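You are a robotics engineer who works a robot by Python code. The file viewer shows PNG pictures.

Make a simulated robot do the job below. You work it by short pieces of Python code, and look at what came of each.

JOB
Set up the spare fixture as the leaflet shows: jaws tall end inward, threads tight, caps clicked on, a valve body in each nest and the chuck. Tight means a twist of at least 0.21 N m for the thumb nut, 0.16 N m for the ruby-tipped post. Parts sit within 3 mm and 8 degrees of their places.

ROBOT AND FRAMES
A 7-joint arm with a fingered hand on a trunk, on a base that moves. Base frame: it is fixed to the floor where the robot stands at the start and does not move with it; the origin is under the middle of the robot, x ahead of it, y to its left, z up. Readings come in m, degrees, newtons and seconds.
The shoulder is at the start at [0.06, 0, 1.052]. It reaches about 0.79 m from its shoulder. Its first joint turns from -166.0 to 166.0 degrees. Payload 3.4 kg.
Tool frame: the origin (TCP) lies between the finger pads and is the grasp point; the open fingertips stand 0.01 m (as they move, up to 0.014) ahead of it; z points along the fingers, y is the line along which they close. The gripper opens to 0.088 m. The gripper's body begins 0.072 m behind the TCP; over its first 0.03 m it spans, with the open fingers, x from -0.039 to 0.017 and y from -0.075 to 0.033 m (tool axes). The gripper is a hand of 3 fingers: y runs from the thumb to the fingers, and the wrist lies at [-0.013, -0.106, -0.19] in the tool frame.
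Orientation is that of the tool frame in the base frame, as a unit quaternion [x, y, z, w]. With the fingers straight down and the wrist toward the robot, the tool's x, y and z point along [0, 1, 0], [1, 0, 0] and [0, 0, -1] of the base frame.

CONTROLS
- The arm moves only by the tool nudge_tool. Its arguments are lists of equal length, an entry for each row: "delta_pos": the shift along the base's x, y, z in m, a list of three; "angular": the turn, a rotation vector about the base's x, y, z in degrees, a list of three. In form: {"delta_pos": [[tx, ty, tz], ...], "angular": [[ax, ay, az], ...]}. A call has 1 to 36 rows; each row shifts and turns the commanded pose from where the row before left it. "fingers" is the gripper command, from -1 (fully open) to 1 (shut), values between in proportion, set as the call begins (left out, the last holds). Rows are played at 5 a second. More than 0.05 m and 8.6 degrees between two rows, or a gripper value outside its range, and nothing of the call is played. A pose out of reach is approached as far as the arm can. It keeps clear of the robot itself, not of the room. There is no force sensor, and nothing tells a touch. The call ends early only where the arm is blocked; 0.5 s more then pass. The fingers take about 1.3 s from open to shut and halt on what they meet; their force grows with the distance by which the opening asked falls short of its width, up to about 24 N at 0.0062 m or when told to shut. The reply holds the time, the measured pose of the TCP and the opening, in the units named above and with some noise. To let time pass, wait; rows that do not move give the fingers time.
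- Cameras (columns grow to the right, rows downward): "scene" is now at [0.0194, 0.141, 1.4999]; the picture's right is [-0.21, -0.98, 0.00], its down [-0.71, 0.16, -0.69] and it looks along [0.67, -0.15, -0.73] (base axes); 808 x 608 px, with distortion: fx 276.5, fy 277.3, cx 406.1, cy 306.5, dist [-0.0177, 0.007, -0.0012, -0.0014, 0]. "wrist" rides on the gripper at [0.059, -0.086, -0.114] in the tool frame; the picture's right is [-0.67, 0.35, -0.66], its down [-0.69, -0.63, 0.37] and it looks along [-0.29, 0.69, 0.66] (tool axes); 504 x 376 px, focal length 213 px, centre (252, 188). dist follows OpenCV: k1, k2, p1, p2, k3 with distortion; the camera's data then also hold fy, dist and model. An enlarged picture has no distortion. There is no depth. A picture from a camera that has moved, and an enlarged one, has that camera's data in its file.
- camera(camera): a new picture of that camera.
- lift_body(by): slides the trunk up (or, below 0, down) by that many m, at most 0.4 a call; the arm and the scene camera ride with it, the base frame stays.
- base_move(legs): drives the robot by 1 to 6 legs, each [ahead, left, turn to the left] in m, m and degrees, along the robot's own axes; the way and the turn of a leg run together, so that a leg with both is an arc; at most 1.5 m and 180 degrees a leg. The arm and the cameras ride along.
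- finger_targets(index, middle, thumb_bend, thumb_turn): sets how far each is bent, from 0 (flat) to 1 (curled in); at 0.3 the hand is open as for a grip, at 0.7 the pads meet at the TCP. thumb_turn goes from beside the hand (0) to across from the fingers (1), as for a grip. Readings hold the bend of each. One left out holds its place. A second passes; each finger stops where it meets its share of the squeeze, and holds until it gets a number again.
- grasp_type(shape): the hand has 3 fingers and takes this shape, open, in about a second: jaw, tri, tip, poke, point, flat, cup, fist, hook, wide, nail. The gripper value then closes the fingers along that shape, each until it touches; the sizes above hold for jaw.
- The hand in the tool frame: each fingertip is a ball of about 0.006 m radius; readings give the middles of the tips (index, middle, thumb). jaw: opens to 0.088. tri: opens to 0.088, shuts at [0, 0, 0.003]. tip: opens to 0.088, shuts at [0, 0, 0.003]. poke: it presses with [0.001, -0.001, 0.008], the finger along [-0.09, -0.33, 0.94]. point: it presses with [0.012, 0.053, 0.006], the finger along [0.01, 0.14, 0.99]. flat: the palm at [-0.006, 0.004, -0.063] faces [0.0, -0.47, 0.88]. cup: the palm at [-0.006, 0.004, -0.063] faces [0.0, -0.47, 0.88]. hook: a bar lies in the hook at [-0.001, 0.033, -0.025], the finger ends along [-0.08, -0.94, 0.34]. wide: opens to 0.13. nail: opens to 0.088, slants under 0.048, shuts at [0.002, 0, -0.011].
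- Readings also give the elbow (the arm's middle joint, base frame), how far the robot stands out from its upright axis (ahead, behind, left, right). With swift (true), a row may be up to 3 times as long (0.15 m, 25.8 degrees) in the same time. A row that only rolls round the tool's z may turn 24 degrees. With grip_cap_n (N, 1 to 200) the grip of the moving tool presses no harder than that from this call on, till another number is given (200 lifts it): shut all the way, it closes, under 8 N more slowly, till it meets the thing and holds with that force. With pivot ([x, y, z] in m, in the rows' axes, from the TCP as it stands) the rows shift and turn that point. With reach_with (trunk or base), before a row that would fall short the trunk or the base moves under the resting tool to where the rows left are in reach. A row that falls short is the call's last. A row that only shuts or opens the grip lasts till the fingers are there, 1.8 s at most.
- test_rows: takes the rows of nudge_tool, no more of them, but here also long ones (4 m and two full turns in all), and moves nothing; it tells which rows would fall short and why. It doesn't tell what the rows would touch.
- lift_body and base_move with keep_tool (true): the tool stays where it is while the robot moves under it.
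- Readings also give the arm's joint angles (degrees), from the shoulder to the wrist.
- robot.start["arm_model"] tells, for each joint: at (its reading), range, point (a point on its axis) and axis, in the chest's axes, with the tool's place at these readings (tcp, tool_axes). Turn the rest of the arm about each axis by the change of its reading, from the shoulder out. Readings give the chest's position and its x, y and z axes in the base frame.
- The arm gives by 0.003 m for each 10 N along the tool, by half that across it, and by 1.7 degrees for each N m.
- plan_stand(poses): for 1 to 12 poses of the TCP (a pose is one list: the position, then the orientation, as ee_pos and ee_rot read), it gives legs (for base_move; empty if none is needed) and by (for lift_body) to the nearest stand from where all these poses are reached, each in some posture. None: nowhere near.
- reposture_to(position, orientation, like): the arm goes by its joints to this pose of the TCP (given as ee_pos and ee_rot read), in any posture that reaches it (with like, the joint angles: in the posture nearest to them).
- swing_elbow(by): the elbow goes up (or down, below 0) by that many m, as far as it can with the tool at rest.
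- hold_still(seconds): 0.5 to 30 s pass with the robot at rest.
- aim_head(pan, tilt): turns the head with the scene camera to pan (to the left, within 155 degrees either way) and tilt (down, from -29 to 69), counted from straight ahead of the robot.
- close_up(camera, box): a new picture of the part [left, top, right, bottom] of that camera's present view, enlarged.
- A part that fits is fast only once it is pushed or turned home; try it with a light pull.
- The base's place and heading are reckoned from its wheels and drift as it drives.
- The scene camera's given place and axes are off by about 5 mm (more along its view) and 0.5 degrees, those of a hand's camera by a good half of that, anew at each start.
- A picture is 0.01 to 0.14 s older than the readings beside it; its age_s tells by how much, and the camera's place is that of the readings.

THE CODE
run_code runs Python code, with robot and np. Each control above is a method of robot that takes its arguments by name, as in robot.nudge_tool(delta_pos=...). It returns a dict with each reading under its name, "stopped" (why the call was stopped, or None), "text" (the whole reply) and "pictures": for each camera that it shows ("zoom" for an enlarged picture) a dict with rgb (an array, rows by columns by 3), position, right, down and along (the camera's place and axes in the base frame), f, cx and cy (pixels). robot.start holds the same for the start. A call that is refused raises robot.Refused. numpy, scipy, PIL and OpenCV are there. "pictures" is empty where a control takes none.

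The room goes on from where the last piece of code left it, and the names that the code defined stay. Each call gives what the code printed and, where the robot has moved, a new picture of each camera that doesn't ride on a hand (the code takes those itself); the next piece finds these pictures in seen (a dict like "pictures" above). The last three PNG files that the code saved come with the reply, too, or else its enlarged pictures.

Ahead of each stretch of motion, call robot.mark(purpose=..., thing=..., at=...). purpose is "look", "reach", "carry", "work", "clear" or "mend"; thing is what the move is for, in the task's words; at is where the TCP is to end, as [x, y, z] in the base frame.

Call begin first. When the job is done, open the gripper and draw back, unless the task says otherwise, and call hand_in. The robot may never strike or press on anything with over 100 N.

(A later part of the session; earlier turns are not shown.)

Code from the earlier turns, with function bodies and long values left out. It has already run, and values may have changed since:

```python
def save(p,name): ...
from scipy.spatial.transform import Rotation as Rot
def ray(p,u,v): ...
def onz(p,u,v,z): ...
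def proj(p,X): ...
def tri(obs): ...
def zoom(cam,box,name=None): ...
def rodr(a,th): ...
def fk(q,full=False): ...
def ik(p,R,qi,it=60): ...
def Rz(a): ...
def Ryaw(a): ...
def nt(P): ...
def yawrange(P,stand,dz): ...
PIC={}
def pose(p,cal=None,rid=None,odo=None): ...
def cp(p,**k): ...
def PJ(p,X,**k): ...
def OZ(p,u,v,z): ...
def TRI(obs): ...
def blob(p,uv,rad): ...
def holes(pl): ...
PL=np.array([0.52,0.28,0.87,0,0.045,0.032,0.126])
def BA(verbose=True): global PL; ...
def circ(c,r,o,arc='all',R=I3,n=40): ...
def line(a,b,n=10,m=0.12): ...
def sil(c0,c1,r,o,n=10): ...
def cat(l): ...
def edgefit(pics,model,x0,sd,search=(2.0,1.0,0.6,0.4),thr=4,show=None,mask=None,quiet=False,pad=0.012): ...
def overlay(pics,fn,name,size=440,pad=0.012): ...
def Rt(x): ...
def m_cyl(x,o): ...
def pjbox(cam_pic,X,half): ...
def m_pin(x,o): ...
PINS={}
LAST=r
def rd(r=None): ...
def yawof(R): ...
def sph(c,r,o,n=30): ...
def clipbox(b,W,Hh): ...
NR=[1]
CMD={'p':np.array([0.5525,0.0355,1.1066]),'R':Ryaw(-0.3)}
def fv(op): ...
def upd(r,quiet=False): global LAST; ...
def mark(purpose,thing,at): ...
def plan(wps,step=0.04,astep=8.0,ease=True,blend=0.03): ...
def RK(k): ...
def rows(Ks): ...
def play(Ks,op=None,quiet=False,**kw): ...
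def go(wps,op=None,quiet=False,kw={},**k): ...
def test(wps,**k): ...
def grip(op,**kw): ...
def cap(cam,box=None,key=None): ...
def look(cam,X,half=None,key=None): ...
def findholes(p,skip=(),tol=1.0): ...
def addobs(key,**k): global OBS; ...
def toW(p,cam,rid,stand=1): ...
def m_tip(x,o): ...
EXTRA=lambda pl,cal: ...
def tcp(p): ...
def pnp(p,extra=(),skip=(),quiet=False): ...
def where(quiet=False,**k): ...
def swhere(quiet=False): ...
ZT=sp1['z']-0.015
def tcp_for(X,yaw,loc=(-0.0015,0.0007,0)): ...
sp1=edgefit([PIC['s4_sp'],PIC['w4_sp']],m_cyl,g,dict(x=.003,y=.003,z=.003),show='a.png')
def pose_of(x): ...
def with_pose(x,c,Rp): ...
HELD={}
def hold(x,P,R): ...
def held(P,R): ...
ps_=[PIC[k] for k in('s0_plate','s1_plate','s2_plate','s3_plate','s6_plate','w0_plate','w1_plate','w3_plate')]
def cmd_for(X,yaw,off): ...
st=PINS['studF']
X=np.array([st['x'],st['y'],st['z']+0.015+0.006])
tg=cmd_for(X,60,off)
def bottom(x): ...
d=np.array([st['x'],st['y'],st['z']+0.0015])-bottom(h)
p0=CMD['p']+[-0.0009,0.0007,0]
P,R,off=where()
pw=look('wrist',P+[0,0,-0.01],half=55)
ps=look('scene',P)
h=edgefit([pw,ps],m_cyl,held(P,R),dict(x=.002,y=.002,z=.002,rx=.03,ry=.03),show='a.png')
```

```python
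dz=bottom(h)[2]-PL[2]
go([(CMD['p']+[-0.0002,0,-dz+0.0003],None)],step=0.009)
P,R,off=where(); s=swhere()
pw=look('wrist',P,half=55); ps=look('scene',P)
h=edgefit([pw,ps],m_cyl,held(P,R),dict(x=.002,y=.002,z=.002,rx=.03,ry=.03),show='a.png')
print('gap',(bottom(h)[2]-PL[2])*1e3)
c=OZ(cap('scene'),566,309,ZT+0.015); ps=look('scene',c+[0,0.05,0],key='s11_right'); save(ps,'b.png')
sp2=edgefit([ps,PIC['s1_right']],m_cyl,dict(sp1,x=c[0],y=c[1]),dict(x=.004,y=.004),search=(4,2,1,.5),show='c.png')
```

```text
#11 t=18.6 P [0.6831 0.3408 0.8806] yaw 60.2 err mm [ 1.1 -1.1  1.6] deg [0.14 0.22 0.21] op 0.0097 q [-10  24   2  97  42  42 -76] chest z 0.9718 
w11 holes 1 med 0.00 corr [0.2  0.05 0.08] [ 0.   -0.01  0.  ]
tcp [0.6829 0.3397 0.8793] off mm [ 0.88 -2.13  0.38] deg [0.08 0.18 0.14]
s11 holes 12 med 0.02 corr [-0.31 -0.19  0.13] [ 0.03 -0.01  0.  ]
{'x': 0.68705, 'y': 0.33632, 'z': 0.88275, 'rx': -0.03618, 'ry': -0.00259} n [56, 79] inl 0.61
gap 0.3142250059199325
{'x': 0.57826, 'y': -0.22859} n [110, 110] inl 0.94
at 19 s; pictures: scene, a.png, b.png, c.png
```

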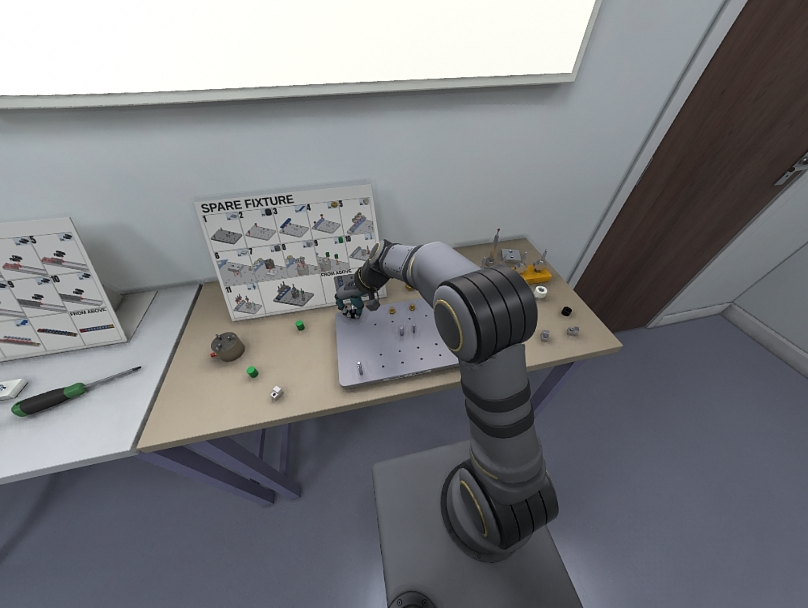

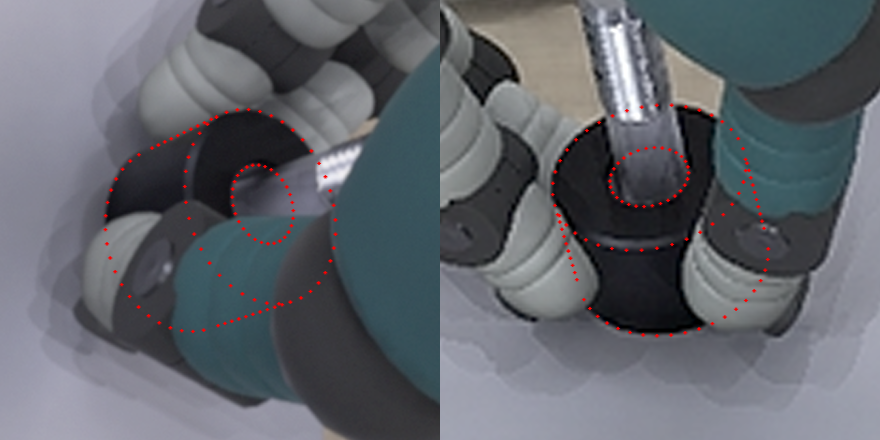

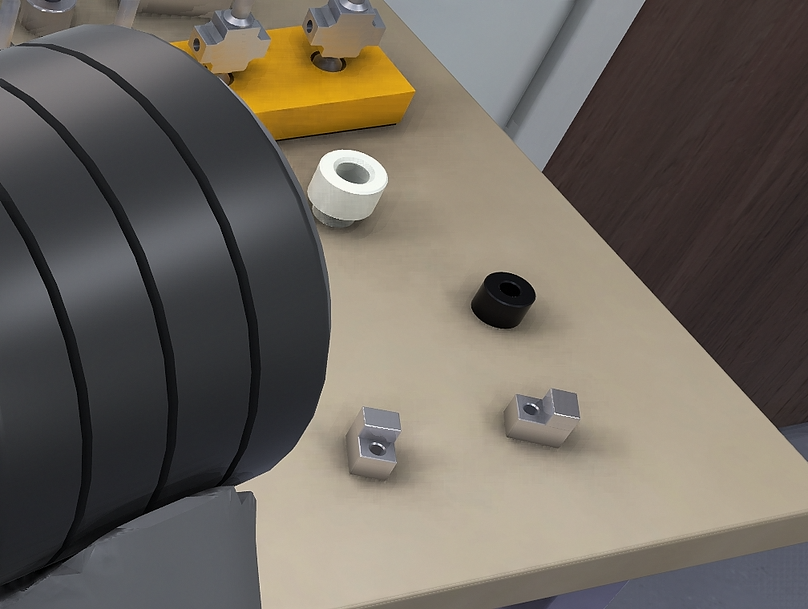

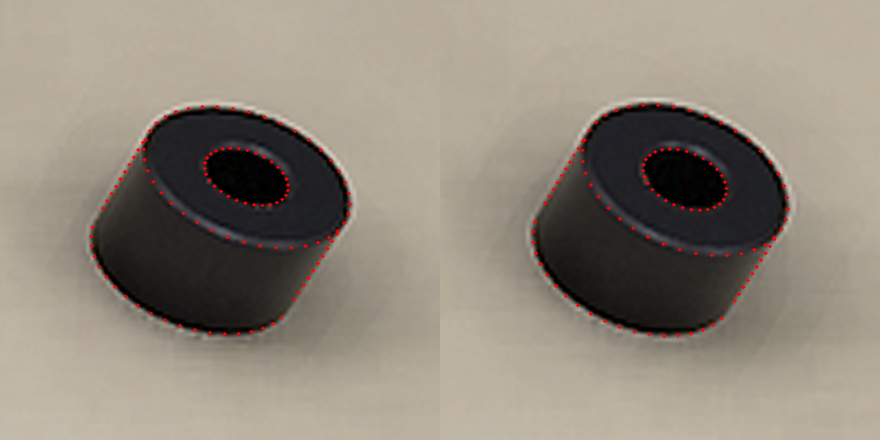

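```python
OFF0=np.array([0.0003,-0.0017,0.0005])
mark('clear','black spacer',CMD['p']+[0,0,0.055])
grip(0.044)
tg=tcp_for([sp2['x'],sp2['y'],ZT+0.0125],-20,(-0.002,0.0005,0))
mark('reach','second black spacer',tg)
go([(CMD['p']+[0,0,0.065],60),(tg-OFF0+[0,0.03,0.075],-15),(tg-OFF0+[0,0,0.022],-20)],step=0.045,blend=0.025)
P,R,off=where()
p=look('wrist',[sp2['x'],sp2['y'],0.858],half=40)
s2=edgefit([p],m_cyl,sp2,dict(x=.003,y=.003),show='a.png',search=(4,2,1,.5))
s=swhere(); save(s,'b.png')
```

```text
#12 t=20.3 P [0.6829 0.3405 0.8804] yaw 60.2 err mm [ 0.9 -1.4  1.4] deg [0.14 0.22 0.21] op 0.0442 q [-10  24   2  97  42  42 -76] chest z 0.9718 
#13 t=24.7 P [ 0.5785 -0.2236  0.8822] yaw -19.9 err mm [ 0.3  1.2 -1.9] deg [-0.32 -0.16  0.07] op 0.0446 q [ 33  29 -28  92  55  42 -71] chest z 0.9715 
no holes w13
tcp [ 0.5791 -0.2252  0.8826] off mm [ 0.88 -0.38 -1.47] deg [-0.31 -0.13  0.12]
{'x': 0.57839, 'y': -0.2287} n [107] inl 0.82
s13 holes 15 med 0.02 corr [-0.36  0.12  0.08] [-0. -0. -0.]
at 25 s; pictures: scene, a.png, b.png
```

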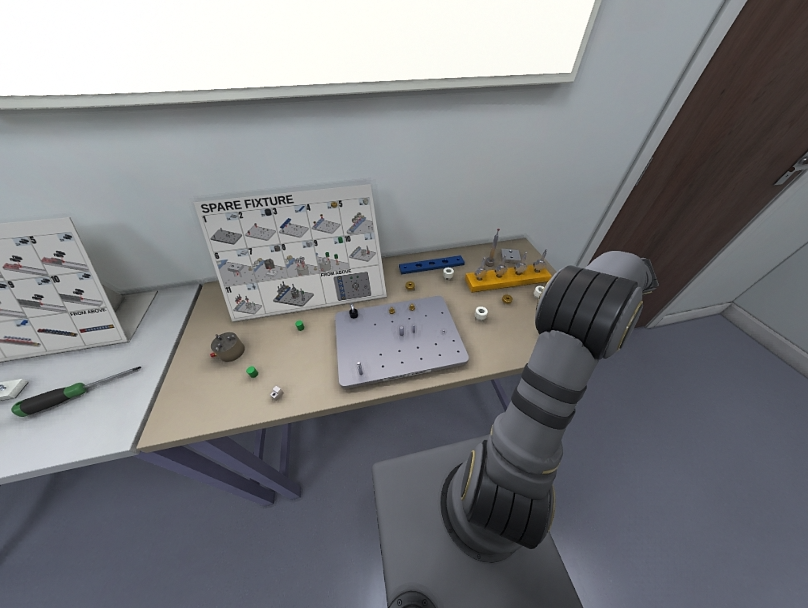

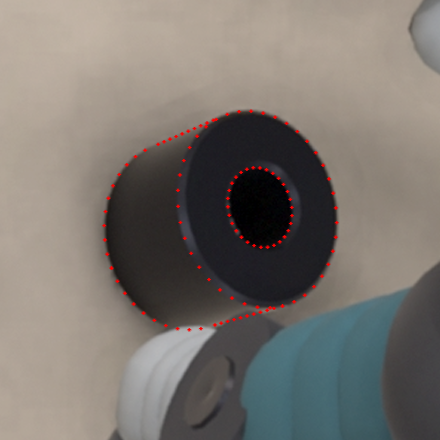

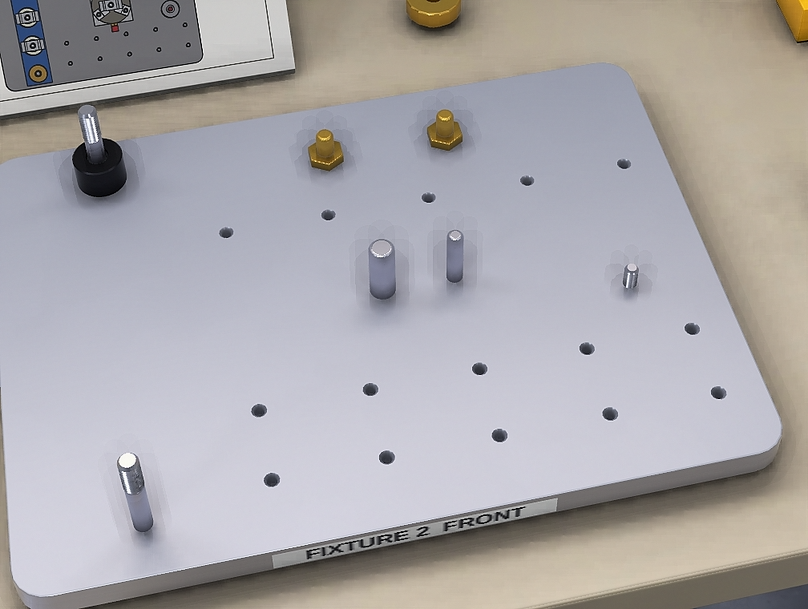

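```python
sp2=s2
tg=tcp_for([sp2['x'],sp2['y'],ZT+0.0125],-20,(-0.002,0.0005,0))
go([(tg-off,None)],step=0.01)
P,R,off=where()
p=look('wrist',P,half=40); s2=edgefit([p],m_cyl,sp2,dict(x=.003,y=.003,z=0.0005),show='a.png')
loc=R.T@(pose_of(s2)[0]-P); print('loc',loc*1e3)
if np.hypot(loc[0]+0.002,loc[1])<0.002:
    grip(0.012,grip_cap_n=200); print(LAST['fingertips'])
    P,R,off=where(); p=look('wrist',P,half=40); h=edgefit([p],m_cyl,s2,dict(x=.003,y=.003,z=0.0005),show='b.png'); hold(h,P,R)
```

```text
#14 t=26.0 P [ 0.5785 -0.2259  0.866 ] yaw -19.9 err mm [0.7 0.4 2. ] deg [-0.32  0.    0.07] op 0.0446 q [ 35  30 -26  93  57  40 -74] chest z 0.9715 
no holes w14
tcp [ 0.578  -0.2264  0.8647] off mm [ 0.29 -0.11  0.68] deg [-0.26 -0.23  0.13]
{'x': 0.57832, 'y': -0.22821, 'z': 0.86553} n [109] inl 0.77
loc [-1.6163  0.9077 -0.7978]
#15 t=27.6 P [ 0.5785 -0.2259  0.8658] yaw -19.9 err mm [0.7 0.4 1.8] deg [-0.32  0.    0.07] op 0.0148 q [ 35  30 -26  93  57  40 -74] chest z 0.9715 
[[0.0039, 0.0119, 0.003], [-0.0094, 0.0122, 0.0022], [-0.0001, -0.0142, 0.0019]]
no holes w15
tcp [ 0.578  -0.2263  0.8646] off mm [ 0.25 -0.01  0.57] deg [-0.24 -0.24  0.11]
{'x': 0.57727, 'y': -0.22939, 'z': 0.86618} n [82] inl 0.63
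in hand mm [-3.17  0.4  -1.56]
at 28 s; pictures: scene, a.png, b.png
```

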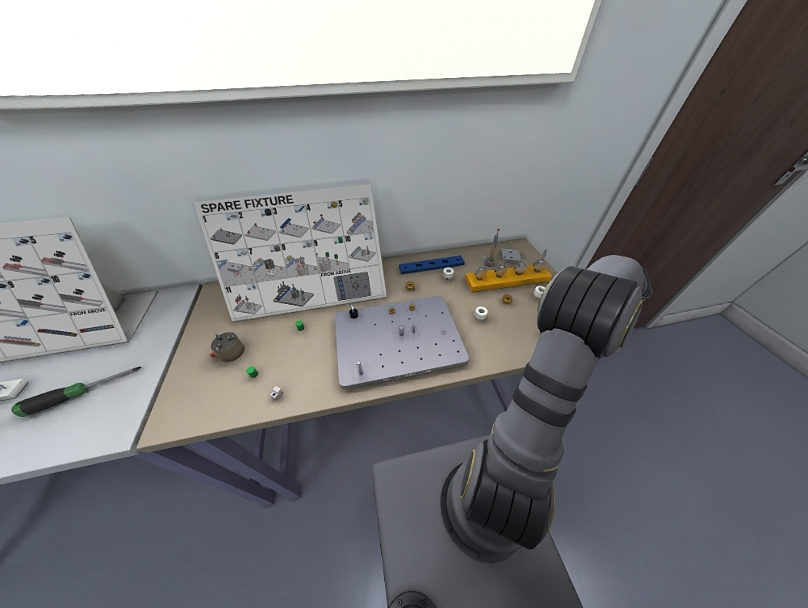

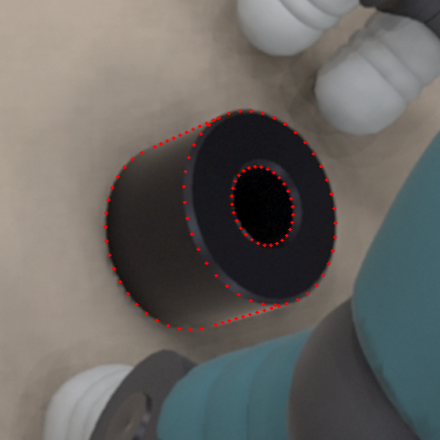

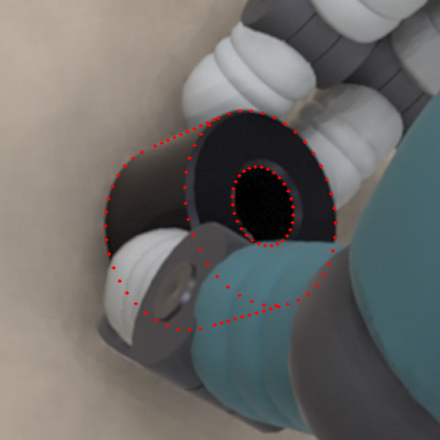

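```python
def meas(model,sd=dict(x=.002,y=.002,z=.002,rx=.02,ry=.02),half=50,show='a.png',scene=True,dz=0,**k):
    P,R,off=where(); ps=[look('wrist',P+[0,0,dz],half=half)]
    if scene: swhere(True); ps.append(look('scene',P+[0,0,dz]))
    h=edgefit(ps,model,held(P,R),sd,show=show,**k); hold(h,P,R); return h,P,R,off,ps
st=PINS['studN']; X=np.array([st['x'],st['y'],st['z']+0.015+0.006])
tg=cmd_for(X,65,np.array([0.0007,-0.0018,0.0003]))
mark('carry','second black spacer',tg)
go([(CMD['p']+[0,0.005,0.06],-18),(tg+[0.003,-0.03,0.02],62),(tg,65)],step=0.045)
print(LAST['fingertips'])
h,P,R,off,ps=meas(m_cyl)
print('err',(np.array([st['x'],st['y'],st['z']])-bottom(h))*1e3); save(PIC['w%d'%NR[0]],'c.png')
```

```text
#16 t=32.2 P [0.5094 0.3396 0.9314] yaw 64.6 err mm [ 1.6 -0.3  0.1] deg [-0.01 -0.11 -0.42] op 0.0147 q [ -8 -15   9 132  44  44 -75] chest z 0.9714 
[[0.0067, 0.0113, 0.0028], [-0.009, 0.0135, 0.0039], [-0.0001, -0.0142, 0.0019]]
w16 holes 3 med 0.03 corr [-0.46 -0.77 -0.34] [-0.03  0.01 -0.07]
tcp [0.509  0.3393 0.9312] off mm [ 1.19 -0.63 -0.11] deg [-0.03 -0.2  -0.22]
{'x': 0.51238, 'y': 0.33755, 'z': 0.93294, 'rx': -0.02071, 'ry': 0.04548} n [75, 100] inl 0.67
in hand mm [-3.82 -0.11 -1.76]
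err [-0.1847 -0.1178 -6.0091]
at 32 s; pictures: scene, a.png, c.png
```

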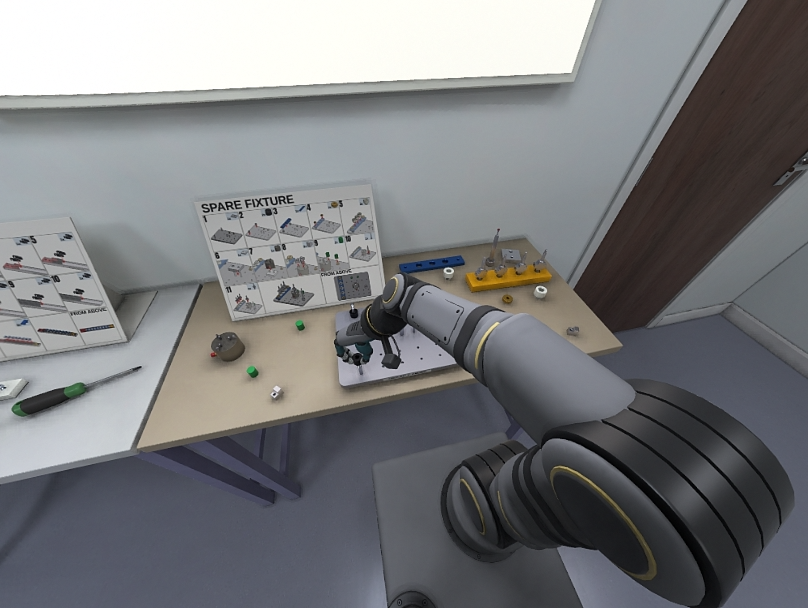

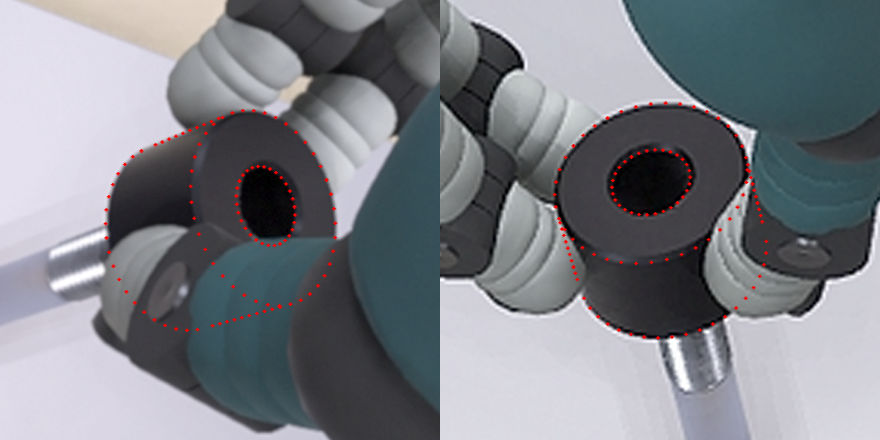

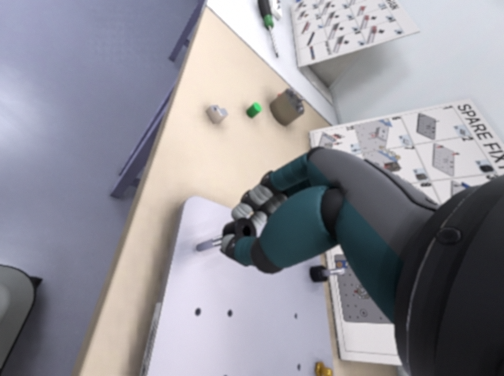

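```python
def down(dzs,dxy=(0,0),**kw):
    p0=CMD['p']+[dxy[0],dxy[1],0]; t=CMD.get('tilt',np.zeros(2))
    return play(np.array([np.r_[p0-[0,0,dz],CMD['yaw'],t] for dz in dzs]),**kw)
z0=HELD['c'][2]
down([0.002,0.004,0.006,0.008,0.011,0.014],(-0.0004,-0.0002))
h,P,R,off,ps=meas(m_cyl); e=np.array([st['x'],st['y'],st['z']])-bottom(h); print('err',e*1e3)
if e[2]>0.005:
    go([(CMD['p']+[st['x']-h['x'],st['y']-h['y'],-(bottom(h)[2]-PL[2])+0.0003],None)],step=0.009)
    h,P,R,off,ps=meas(m_cyl,show='b.png'); print('gap',(bottom(h)[2]-PL[2])*1e3)
```

```text
#17 t=34.0 P [0.5079 0.3399 0.919 ] yaw 64.7 err mm [0.5 0.2 1.7] deg [-0.01 -0.23 -0.32] op 0.0133 q [ -8 -14   9 134  45  42 -77] chest z 0.9714 
w17 holes 3 med 0.06 corr [-0.52 -0.75  0.52] [-0.03 -0.06 -0.15]
tcp [0.5084 0.3385 0.9178] off mm [ 0.97 -1.2   0.49] deg [-0.03 -0.36 -0.25]
{'x': 0.51185, 'y': 0.33664, 'z': 0.91942, 'rx': 0.00781, 'ry': 0.04621} n [68, 103] inl 0.66
in hand mm [-3.97 -0.19 -1.63]
err [0.3605 0.37   7.5095]
#18 t=35.9 P [0.508  0.3393 0.8799] yaw 64.6 err mm [ 0.9 -0.9 -0.7] deg [-0.01 -0.23 -0.42] op 0.015 q [-10  -9   8 137  51  36 -86] chest z 0.9714 
w18 holes 3 med 0.03 corr [-0.7  -0.08  0.48] [-0.   -0.06 -0.1 ]
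tcp [0.5086 0.3391 0.8806] off mm [ 1.53 -1.06  0.03] deg [-0.01 -0.34 -0.26]
{'x': 0.51163, 'y': 0.33702, 'z': 0.88311, 'rx': 0.00483, 'ry': -0.01792} n [59, 82] inl 0.67
in hand mm [-3.66 -0.61 -2.49]
gap 0.6704933748429287
at 36 s; pictures: scene, a.png, b.png
```

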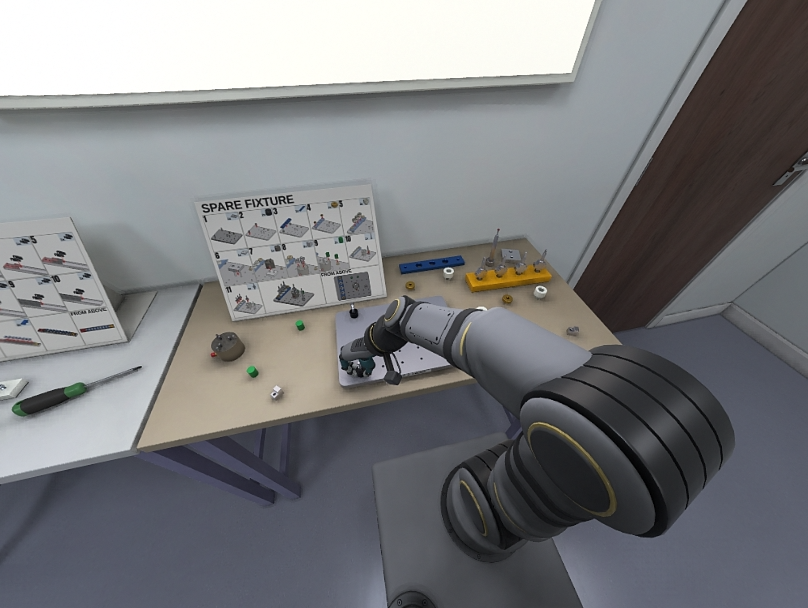

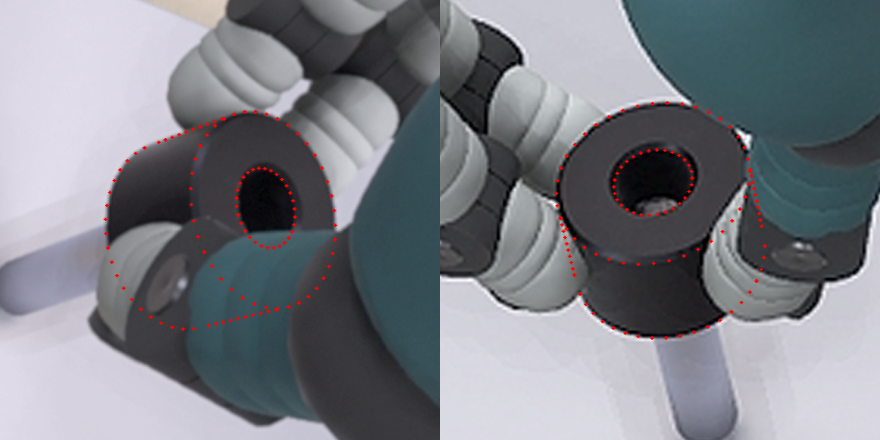

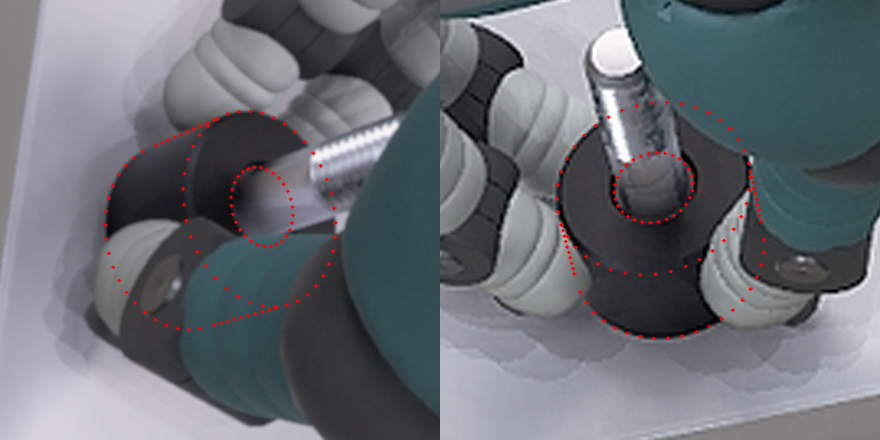

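```python
pb=look('scene',[0.83,0.07,0.86],key='s18_back'); save(pb,'a.png')
save(PIC['s0_back'],'b.png')
```

```text
at 36 s; pictures: a.png, b.png
```

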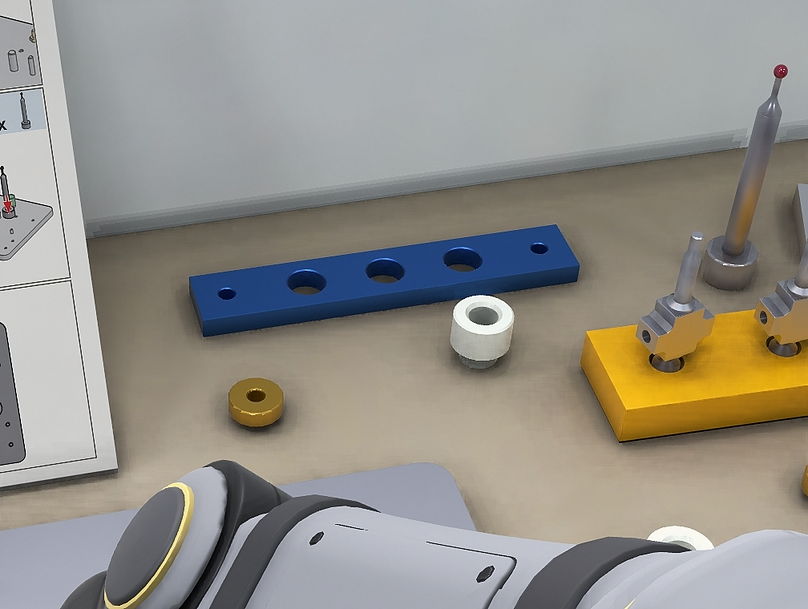

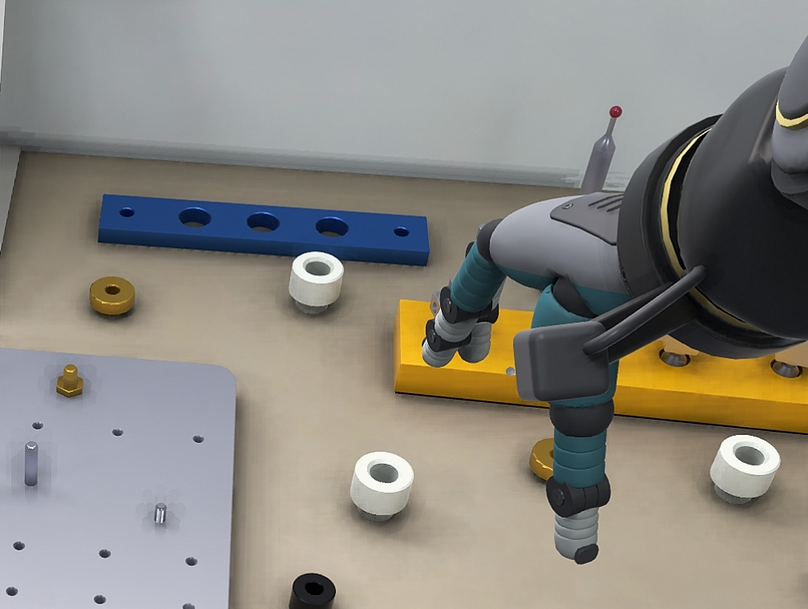

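```python
def box_edges(c,R,lx,ly,z0,z1,o,n=(10,10,3),vis=None):
    """edges of a box (local centre c, z from z0 to z1) visible from o"""
    l=[]; ol=R.T@(o-c); cs=[(-1,-1),(1,-1),(1,1),(-1,1)]
    W=lambda s,z: c+R@np.array([s[0]*lx/2,s[1]*ly/2,z])
    fv_=[ol[1]<-ly/2,ol[0]>lx/2,ol[1]>ly/2,ol[0]<-lx/2] if vis is None else vis
    for i in range(4):
        a,b=cs[i],cs[(i+1)%4]; k=n[i%2]
        l.append(line(W(a,z1),W(b,z1),k,0.08))
        l.append(line(W(a,z0 if fv_[i] else z1),W(b,z0 if fv_[i] else z1),k,0.1))
        if fv_[i] or fv_[i-1]: l.append(line(W(a,z0),W(a,z1),n[2],0.25))
        else: l.append(line(W(a,z1),W(b,z1),n[2],0.3))
    return l
def m_bar(x,o):
    c,R=pose_of(x); l=box_edges(c,R,x['L'],x['W'],-x['h'],0,o,(30,8,3))
    for s in(-1,1): l.append(circ(c+R[:,0]*s*x['d'],x['rs'],o,'all',R,20))
    for s in(-1,0,1): l.append(circ(c+R[:,0]*s*x['e'],x['rb'],o,'all',R,30))
    return cat(l)
a=OZ(pb,227,294,ZT+0.011);b=OZ(pb,539,248,ZT+0.011); c=(a+b)/2; print(a,b)
bar=dict(x=c[0],y=c[1],z=c[2],a=np.degrees(np.arctan2(*(a-b)[1::-1])),L=0.206,W=0.034,h=0.011,d=0.088,e=0.044,rs=0.0045,rb=0.0105)
bar=edgefit([pb,PIC['s0_back'],PIC['w1_plate']],m_bar,bar,dict(x=.003,y=.003,z=.002,a=2,L=.004,W=.003,h=.002,d=.002,e=.002,rs=.001,rb=.001),search=(4,2,1,.6))
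overlay([pb,PIC['s0_back']],lambda o:m_bar(bar,o)[0],'a.png',size=800,pad=0.005)
print('wall/back edge',OZ(pb,400,198,ZT))
S=cap('scene')
lf=[TRI([(PIC['s0_leaf'],57,31),(PIC['s1'],213,232)]),TRI([(PIC['s0_leaf'],757,64),(PIC['s1'],373,213)])]
print('leaf top',lf,'leaf bottom',OZ(pb,118,471,ZT),OZ(S,232,320,ZT))
def m_nest(x,o):
    c,R=pose_of(x); z=R[:,2]; m=c-z*x['h1']
    return cat([circ(c,x['r']-x.get('ch',0.0008),o,'back',R),circ(c,x['ri'],o,'all',R,30),sil(m,c-z*.001,x['r'],o),circ(m,x['r'],o,'front',R),circ(c-z*x['h'],x['r2'],o,(-50,50),R,24)])
c=OZ(pb,483,314,ZT+0.03)
n3=edgefit([pb,PIC['s0_back'],PIC['w1_plate']],m_nest,dict(x=c[0],y=c[1],z=c[2],r=0.015,ri=0.008,h1=0.02,h=0.03,r2=0.0095),dict(x=.003,y=.003,z=.003,r=.002,ri=.002,h1=.003,h=.003,r2=.001),search=(4,2,1,.6),show='b.png')
def m_nut(x,o):
    c,R=pose_of(x); z=R[:,2]; m=c-z*x['h1']
    return cat([circ(c,x['r']-0.0007,o,'back',R),circ(c,x['ri'],o,'all',R,30),sil(m+z*.0005,c-z*.0007,x['r'],o,5),circ(m,x['r']-0.0005,o,'front',R)])
c=OZ(pb,256,395,ZT+0.013)
nut1=edgefit([pb,PIC['s0_back'],PIC['w1_plate'],PIC['w3_plate']],m_nut,dict(x=c[0],y=c[1],z=c[2],r=0.0135,ri=0.0045,h1=0.008,h=0.013),dict(x=.003,y=.003,z=.003,r=.002,ri=.001,h1=.002),search=(3,2,1,.6),show='c.png')
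```

```text
[0.859  0.1584 0.8611] [ 0.8584 -0.0178  0.8611]
{'x': 0.85763, 'y': 0.07092, 'z': 0.86202, 'a': 89.60368, 'L': 0.20952, 'W': 0.03794, 'h': 0.01107, 'd': 0.08792, 'e': 0.04395, 'rs': 0.0044, 'rb': 0.01016} n [294, 294, 294] inl 0.80
wall/back edge [0.9349 0.0381 0.8501]
leaf top [(array([0.8968, 0.6513, 1.1167]), [0.0011, 0.0011]), (array([0.9081, 0.2386, 1.1102]), [0.0002, 0.0002])] leaf bottom [0.7513 0.2374 0.8501] [0.7611 0.6623 0.8501]
{'x': 0.79127, 'y': 0.03926, 'z': 0.87854, 'r': 0.01554, 'ri': 0.00735, 'h1': 0.01678, 'h': 0.02816, 'r2': 0.00878} n [102, 102, 102] inl 0.67
{'x': 0.77471, 'y': 0.16264, 'z': 0.86384, 'r': 0.01391, 'ri': 0.00411, 'h1': 0.00847} n [80, 80, 80, 80] inl 0.73
at 36 s; pictures: a.png, b.png, c.png
```

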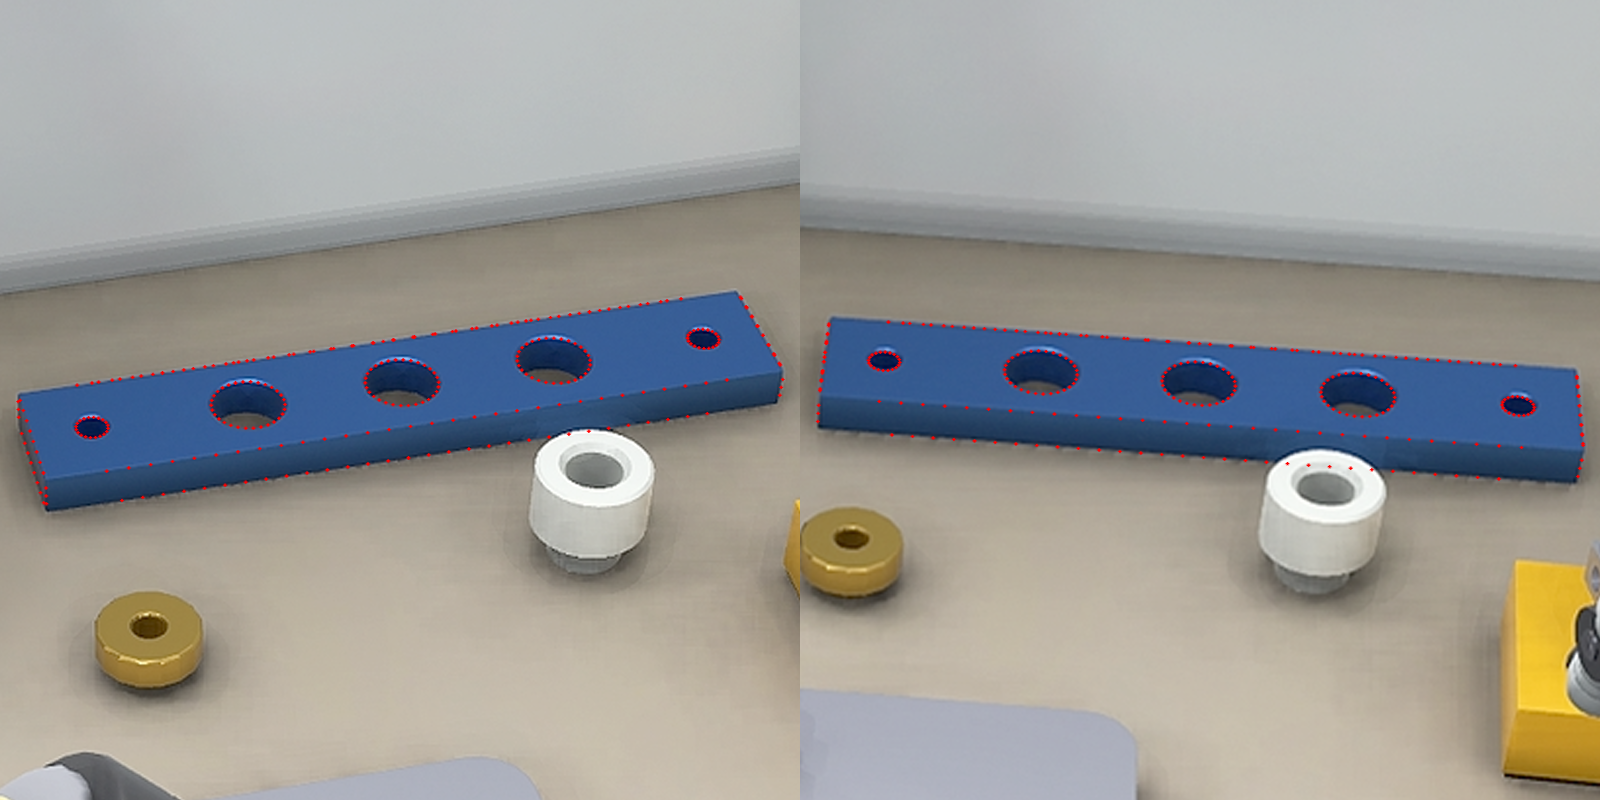

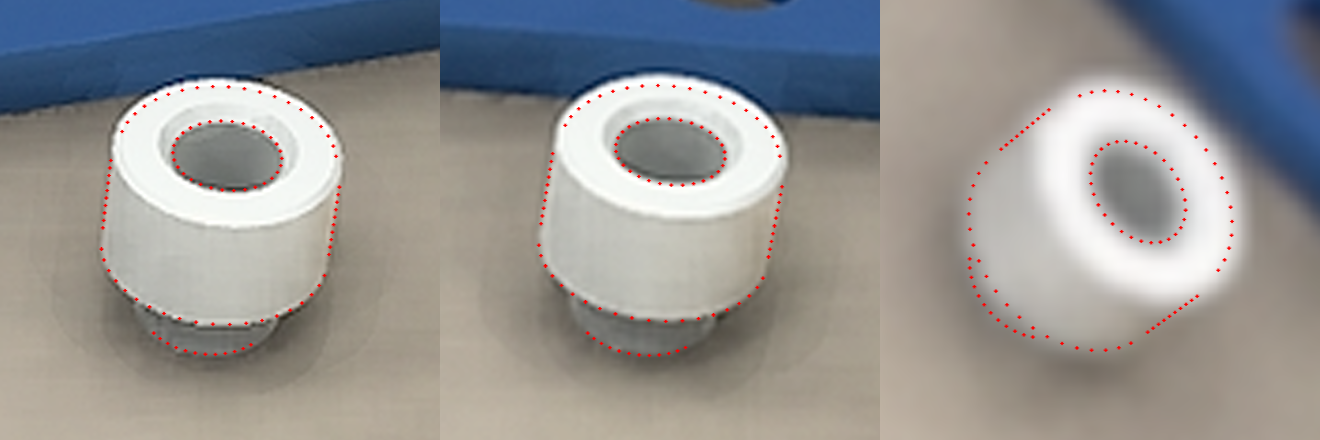

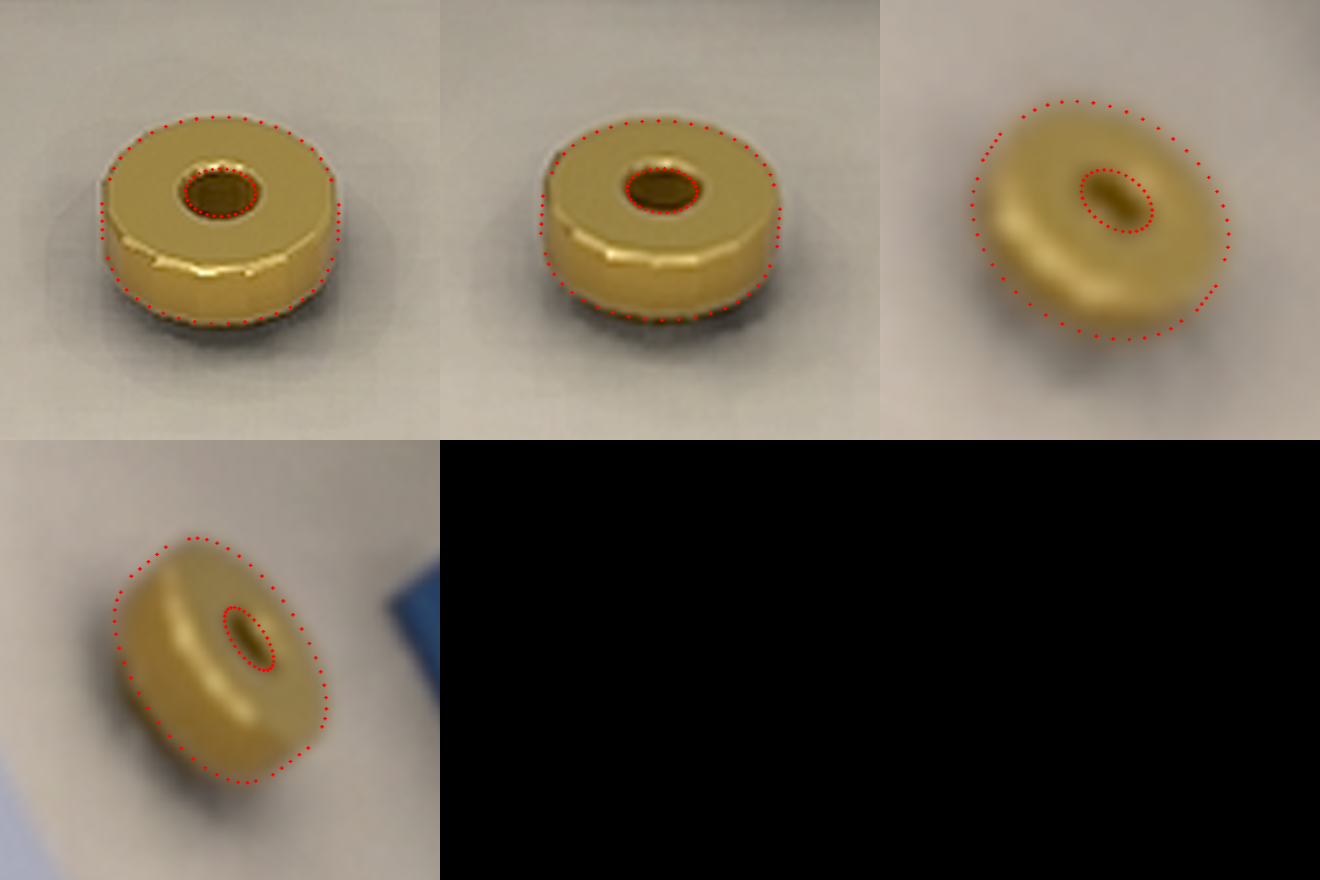

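```python
mark('clear','second black spacer',CMD['p']+[0,0,0.055])
grip(0.056)
ya=bar['a']-90
tg=tcp_for([bar['x'],bar['y'],ZT+0.011],ya,(-0.001,0,0))
mark('reach','blue bar',tg)
go([(CMD['p']+[0,0,0.065],65),(tg-OFF0+[-0.02,0.01,0.08],ya+3),(tg-OFF0+[0,0,0.03],ya)],step=0.045,blend=0.025)
P,R,off=where()
p=look('wrist',[bar['x'],bar['y'],0.858],half=130)
b2=edgefit([p],m_bar,bar,dict(x=.003,y=.003,a=1,z=0.001),search=(4,2,1,.5))
overlay([p],lambda o:m_bar(b2,o)[0],'a.png',size=800,pad=0.03)
s=swhere(); save(s,'b.png')
```

```text
#19 t=37.4 P [0.5091 0.3393 0.8812] yaw 64.6 err mm [ 2.1 -0.9  0.6] deg [-0.01 -0.23 -0.42] op 0.0538 q [-10  -9   8 137  51  36 -86] chest z 0.9714 
#20 t=41.0 P [0.8593 0.073  0.8904] yaw -0.5 err mm [ 2.  -0.6 -0.2] deg [ 0.19 -0.13 -0.15] op 0.0541 q [  4  51 -14  52  24  43 -21] chest z 0.9706 
no holes w20
tcp [0.8591 0.0721 0.8901] off mm [ 1.79 -1.55 -0.45] deg [ 0.15 -0.12 -0.08]
{'x': 0.85863, 'y': 0.07113, 'z': 0.86105, 'a': 89.50026} n [243] inl 0.77
s20 holes 15 med 0.02 corr [-0.29  0.27  0.01] [-0.02 -0.01  0.  ]
at 41 s; pictures: scene, a.png, b.png
```

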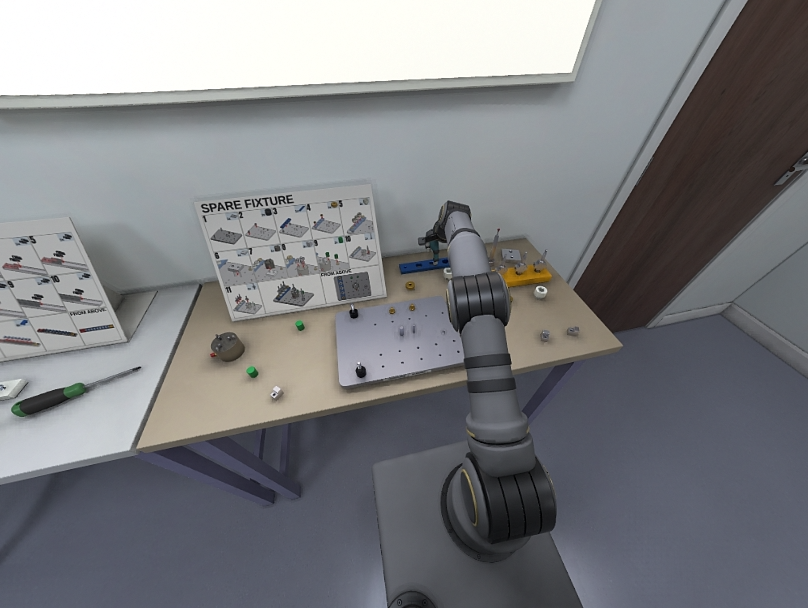

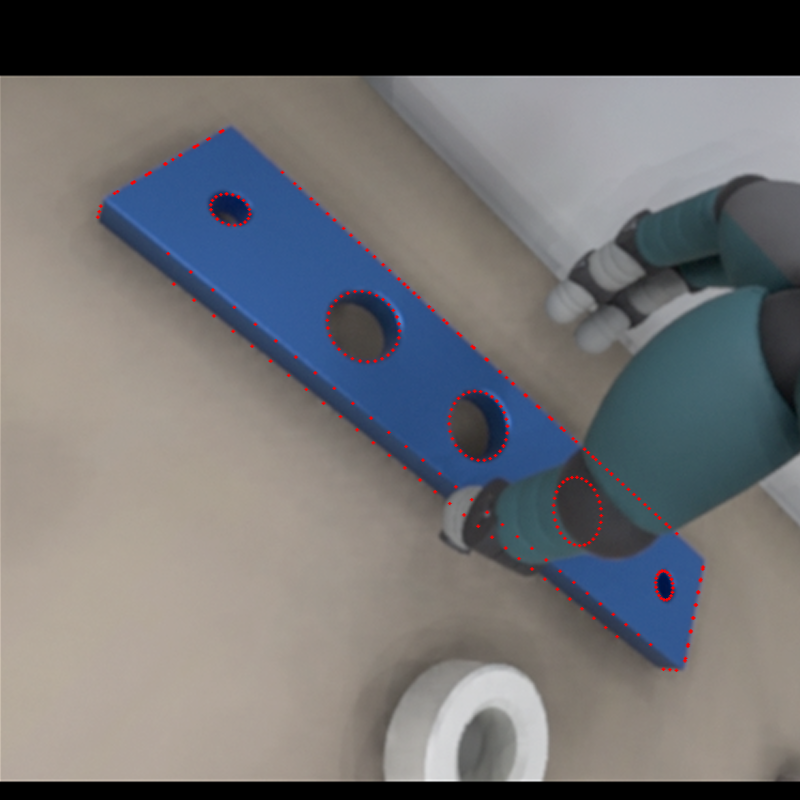

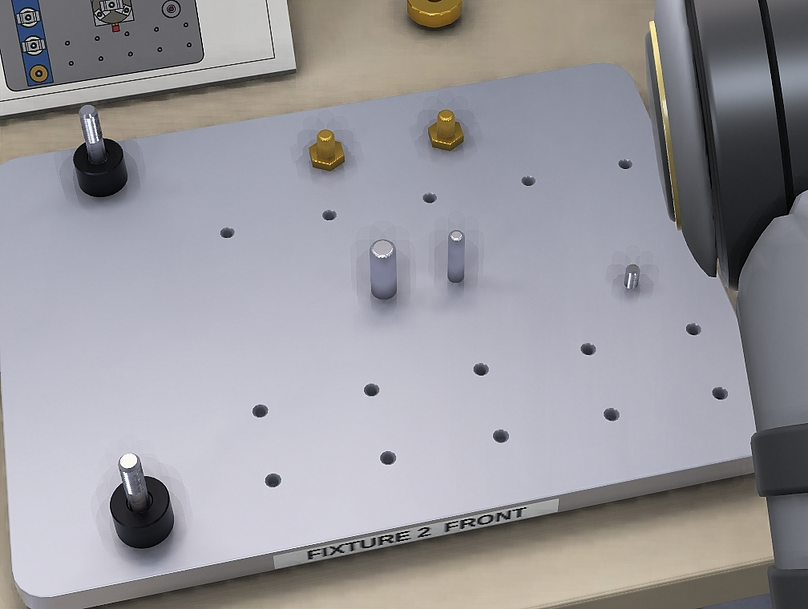

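```python
tg=tcp_for([b2['x'],b2['y'],b2['z']-0.0012],ya,(-0.001,0,0))
go([(tg-off,None)],step=0.011)
P,R,off=where()
p=look('wrist',P,half=150); b2=edgefit([p],m_bar,b2,dict(x=.003,y=.003,a=1,z=0.001))
loc=R.T@(pose_of(b2)[0]-P); print('loc',loc*1e3)
if np.hypot(loc[0]+0.001,loc[1])<0.002:
    grip(0.028); print(LAST['fingertips'])
    P,R,off=where(); p=look('wrist',P,half=150); h=edgefit([p],m_bar,b2,dict(x=.003,y=.003,z=0.001,a=2,rx=.01,ry=.01),search=(4,2,1,.5)); hold(h,P,R)
    overlay([p],lambda o:m_bar(h,o)[0],'a.png',size=800,pad=0.02)
```

```text
#21 t=42.2 P [0.8576 0.0748 0.8631] yaw -0.5 err mm [0.8 1.1 2.8] deg [ 0.19 -0.13 -0.15] op 0.0541 q [  4  52 -13  55  24  38 -23] chest z 0.9706 
no holes w21
tcp [0.8563 0.0733 0.8622] off mm [-0.55 -0.36  1.86] deg [ 0.04 -0.06  0.01]
{'x': 0.8566, 'y': 0.07056, 'z': 0.86179, 'a': 89.68754} n [244] inl 0.73
loc [-2.7583  0.318   0.3577]
#22 t=43.7 P [0.8579 0.0749 0.863 ] yaw -0.5 err mm [1.1 1.2 2.7] deg [ 0.19 -0.13 -0.05] op 0.0309 q [  4  52 -12  55  24  38 -23] chest z 0.9706 
[[0.0048, 0.0241, 0.0033], [-0.0084, 0.023, 0.0027], [0.0005, -0.022, 0.0019]]
no holes w22
tcp [0.8565 0.0734 0.8621] off mm [-0.33 -0.31  1.84] deg [ 0.02 -0.11  0.04]
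{'x': 0.8572, 'y': 0.07081, 'z': 0.8619, 'a': 89.94432} n [244] inl 0.70
in hand mm [-2.55  0.7   0.24]
at 44 s; pictures: scene, a.png
```

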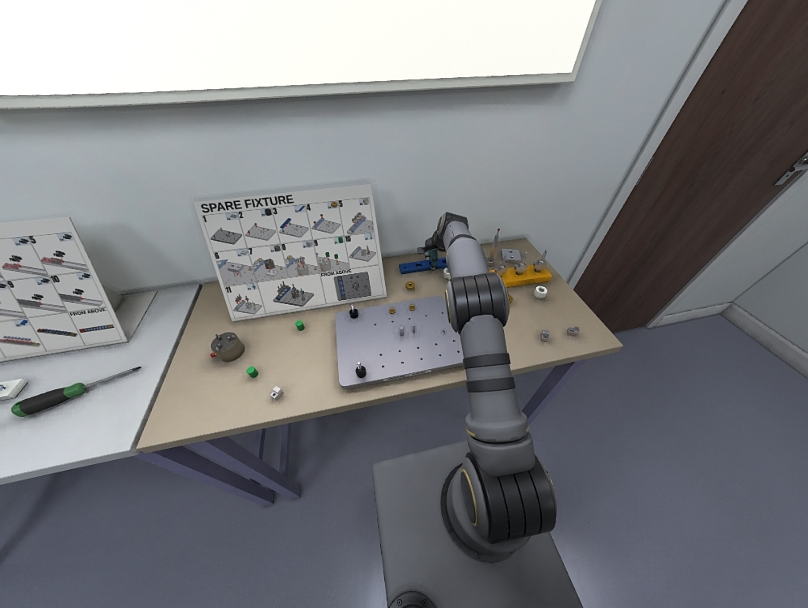

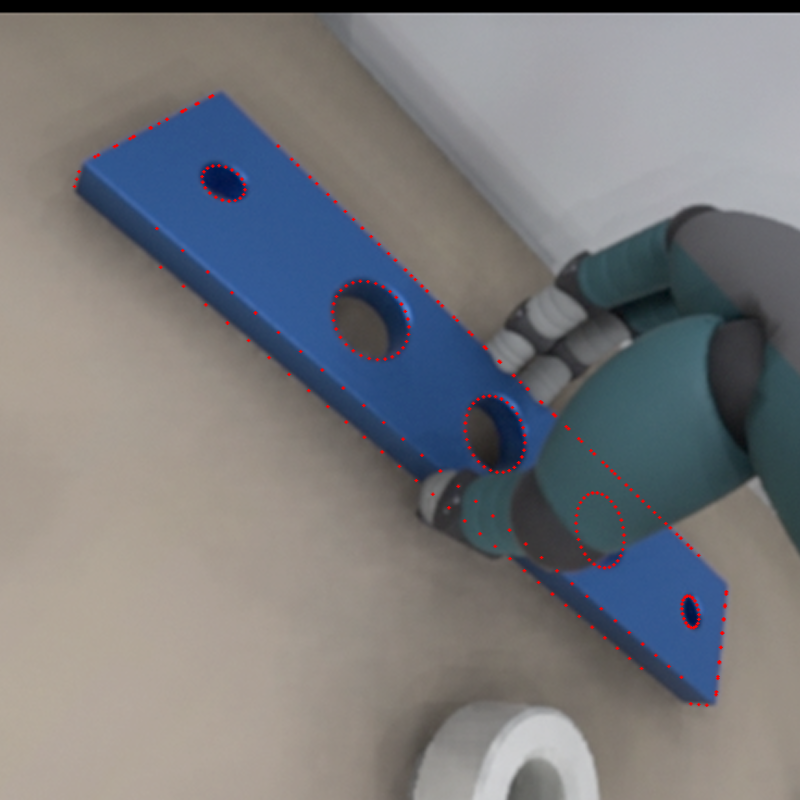

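```python
mark('carry','blue bar',[0.5996,0.3365,0.894])
go([(CMD['p']+[0,0,0.045],None)],step=0.015)
print(LAST['fingertips'])
P,R,off=where(); p=look('wrist',P,half=150); h=edgefit([p],m_bar,held(P,R),dict(x=.003,y=.003,z=0.002,a=2,rx=.05,ry=.05),search=(4,2,1,.5)); hold(h,P,R)
overlay([p],lambda o:m_bar(h,o)[0],'a.png',size=800,pad=0.02)
```

```text
#23 t=45.3 P [0.859  0.0739 0.9058] yaw -0.5 err mm [2.2 0.2 0.5] deg [ 0.09 -0.07 -0.05] op 0.0313 q [  4  50 -14  50  23  45 -20] chest z 0.9706 
[[0.0042, 0.0224, 0.0029], [-0.0084, 0.023, 0.0027], [0.0008, -0.0228, 0.0019]]
no holes w23
tcp [0.8587 0.0732 0.9069] off mm [ 1.84 -0.44  1.58] deg [ 0.12 -0.13  0.03]
{'x': 0.85891, 'y': 0.07086, 'z': 0.90563, 'a': 89.86052, 'rx': 0.01628, 'ry': 0.00541} n [233] inl 0.75
in hand mm [-2.38  0.24  1.24]
at 45 s; pictures: scene, a.png
```

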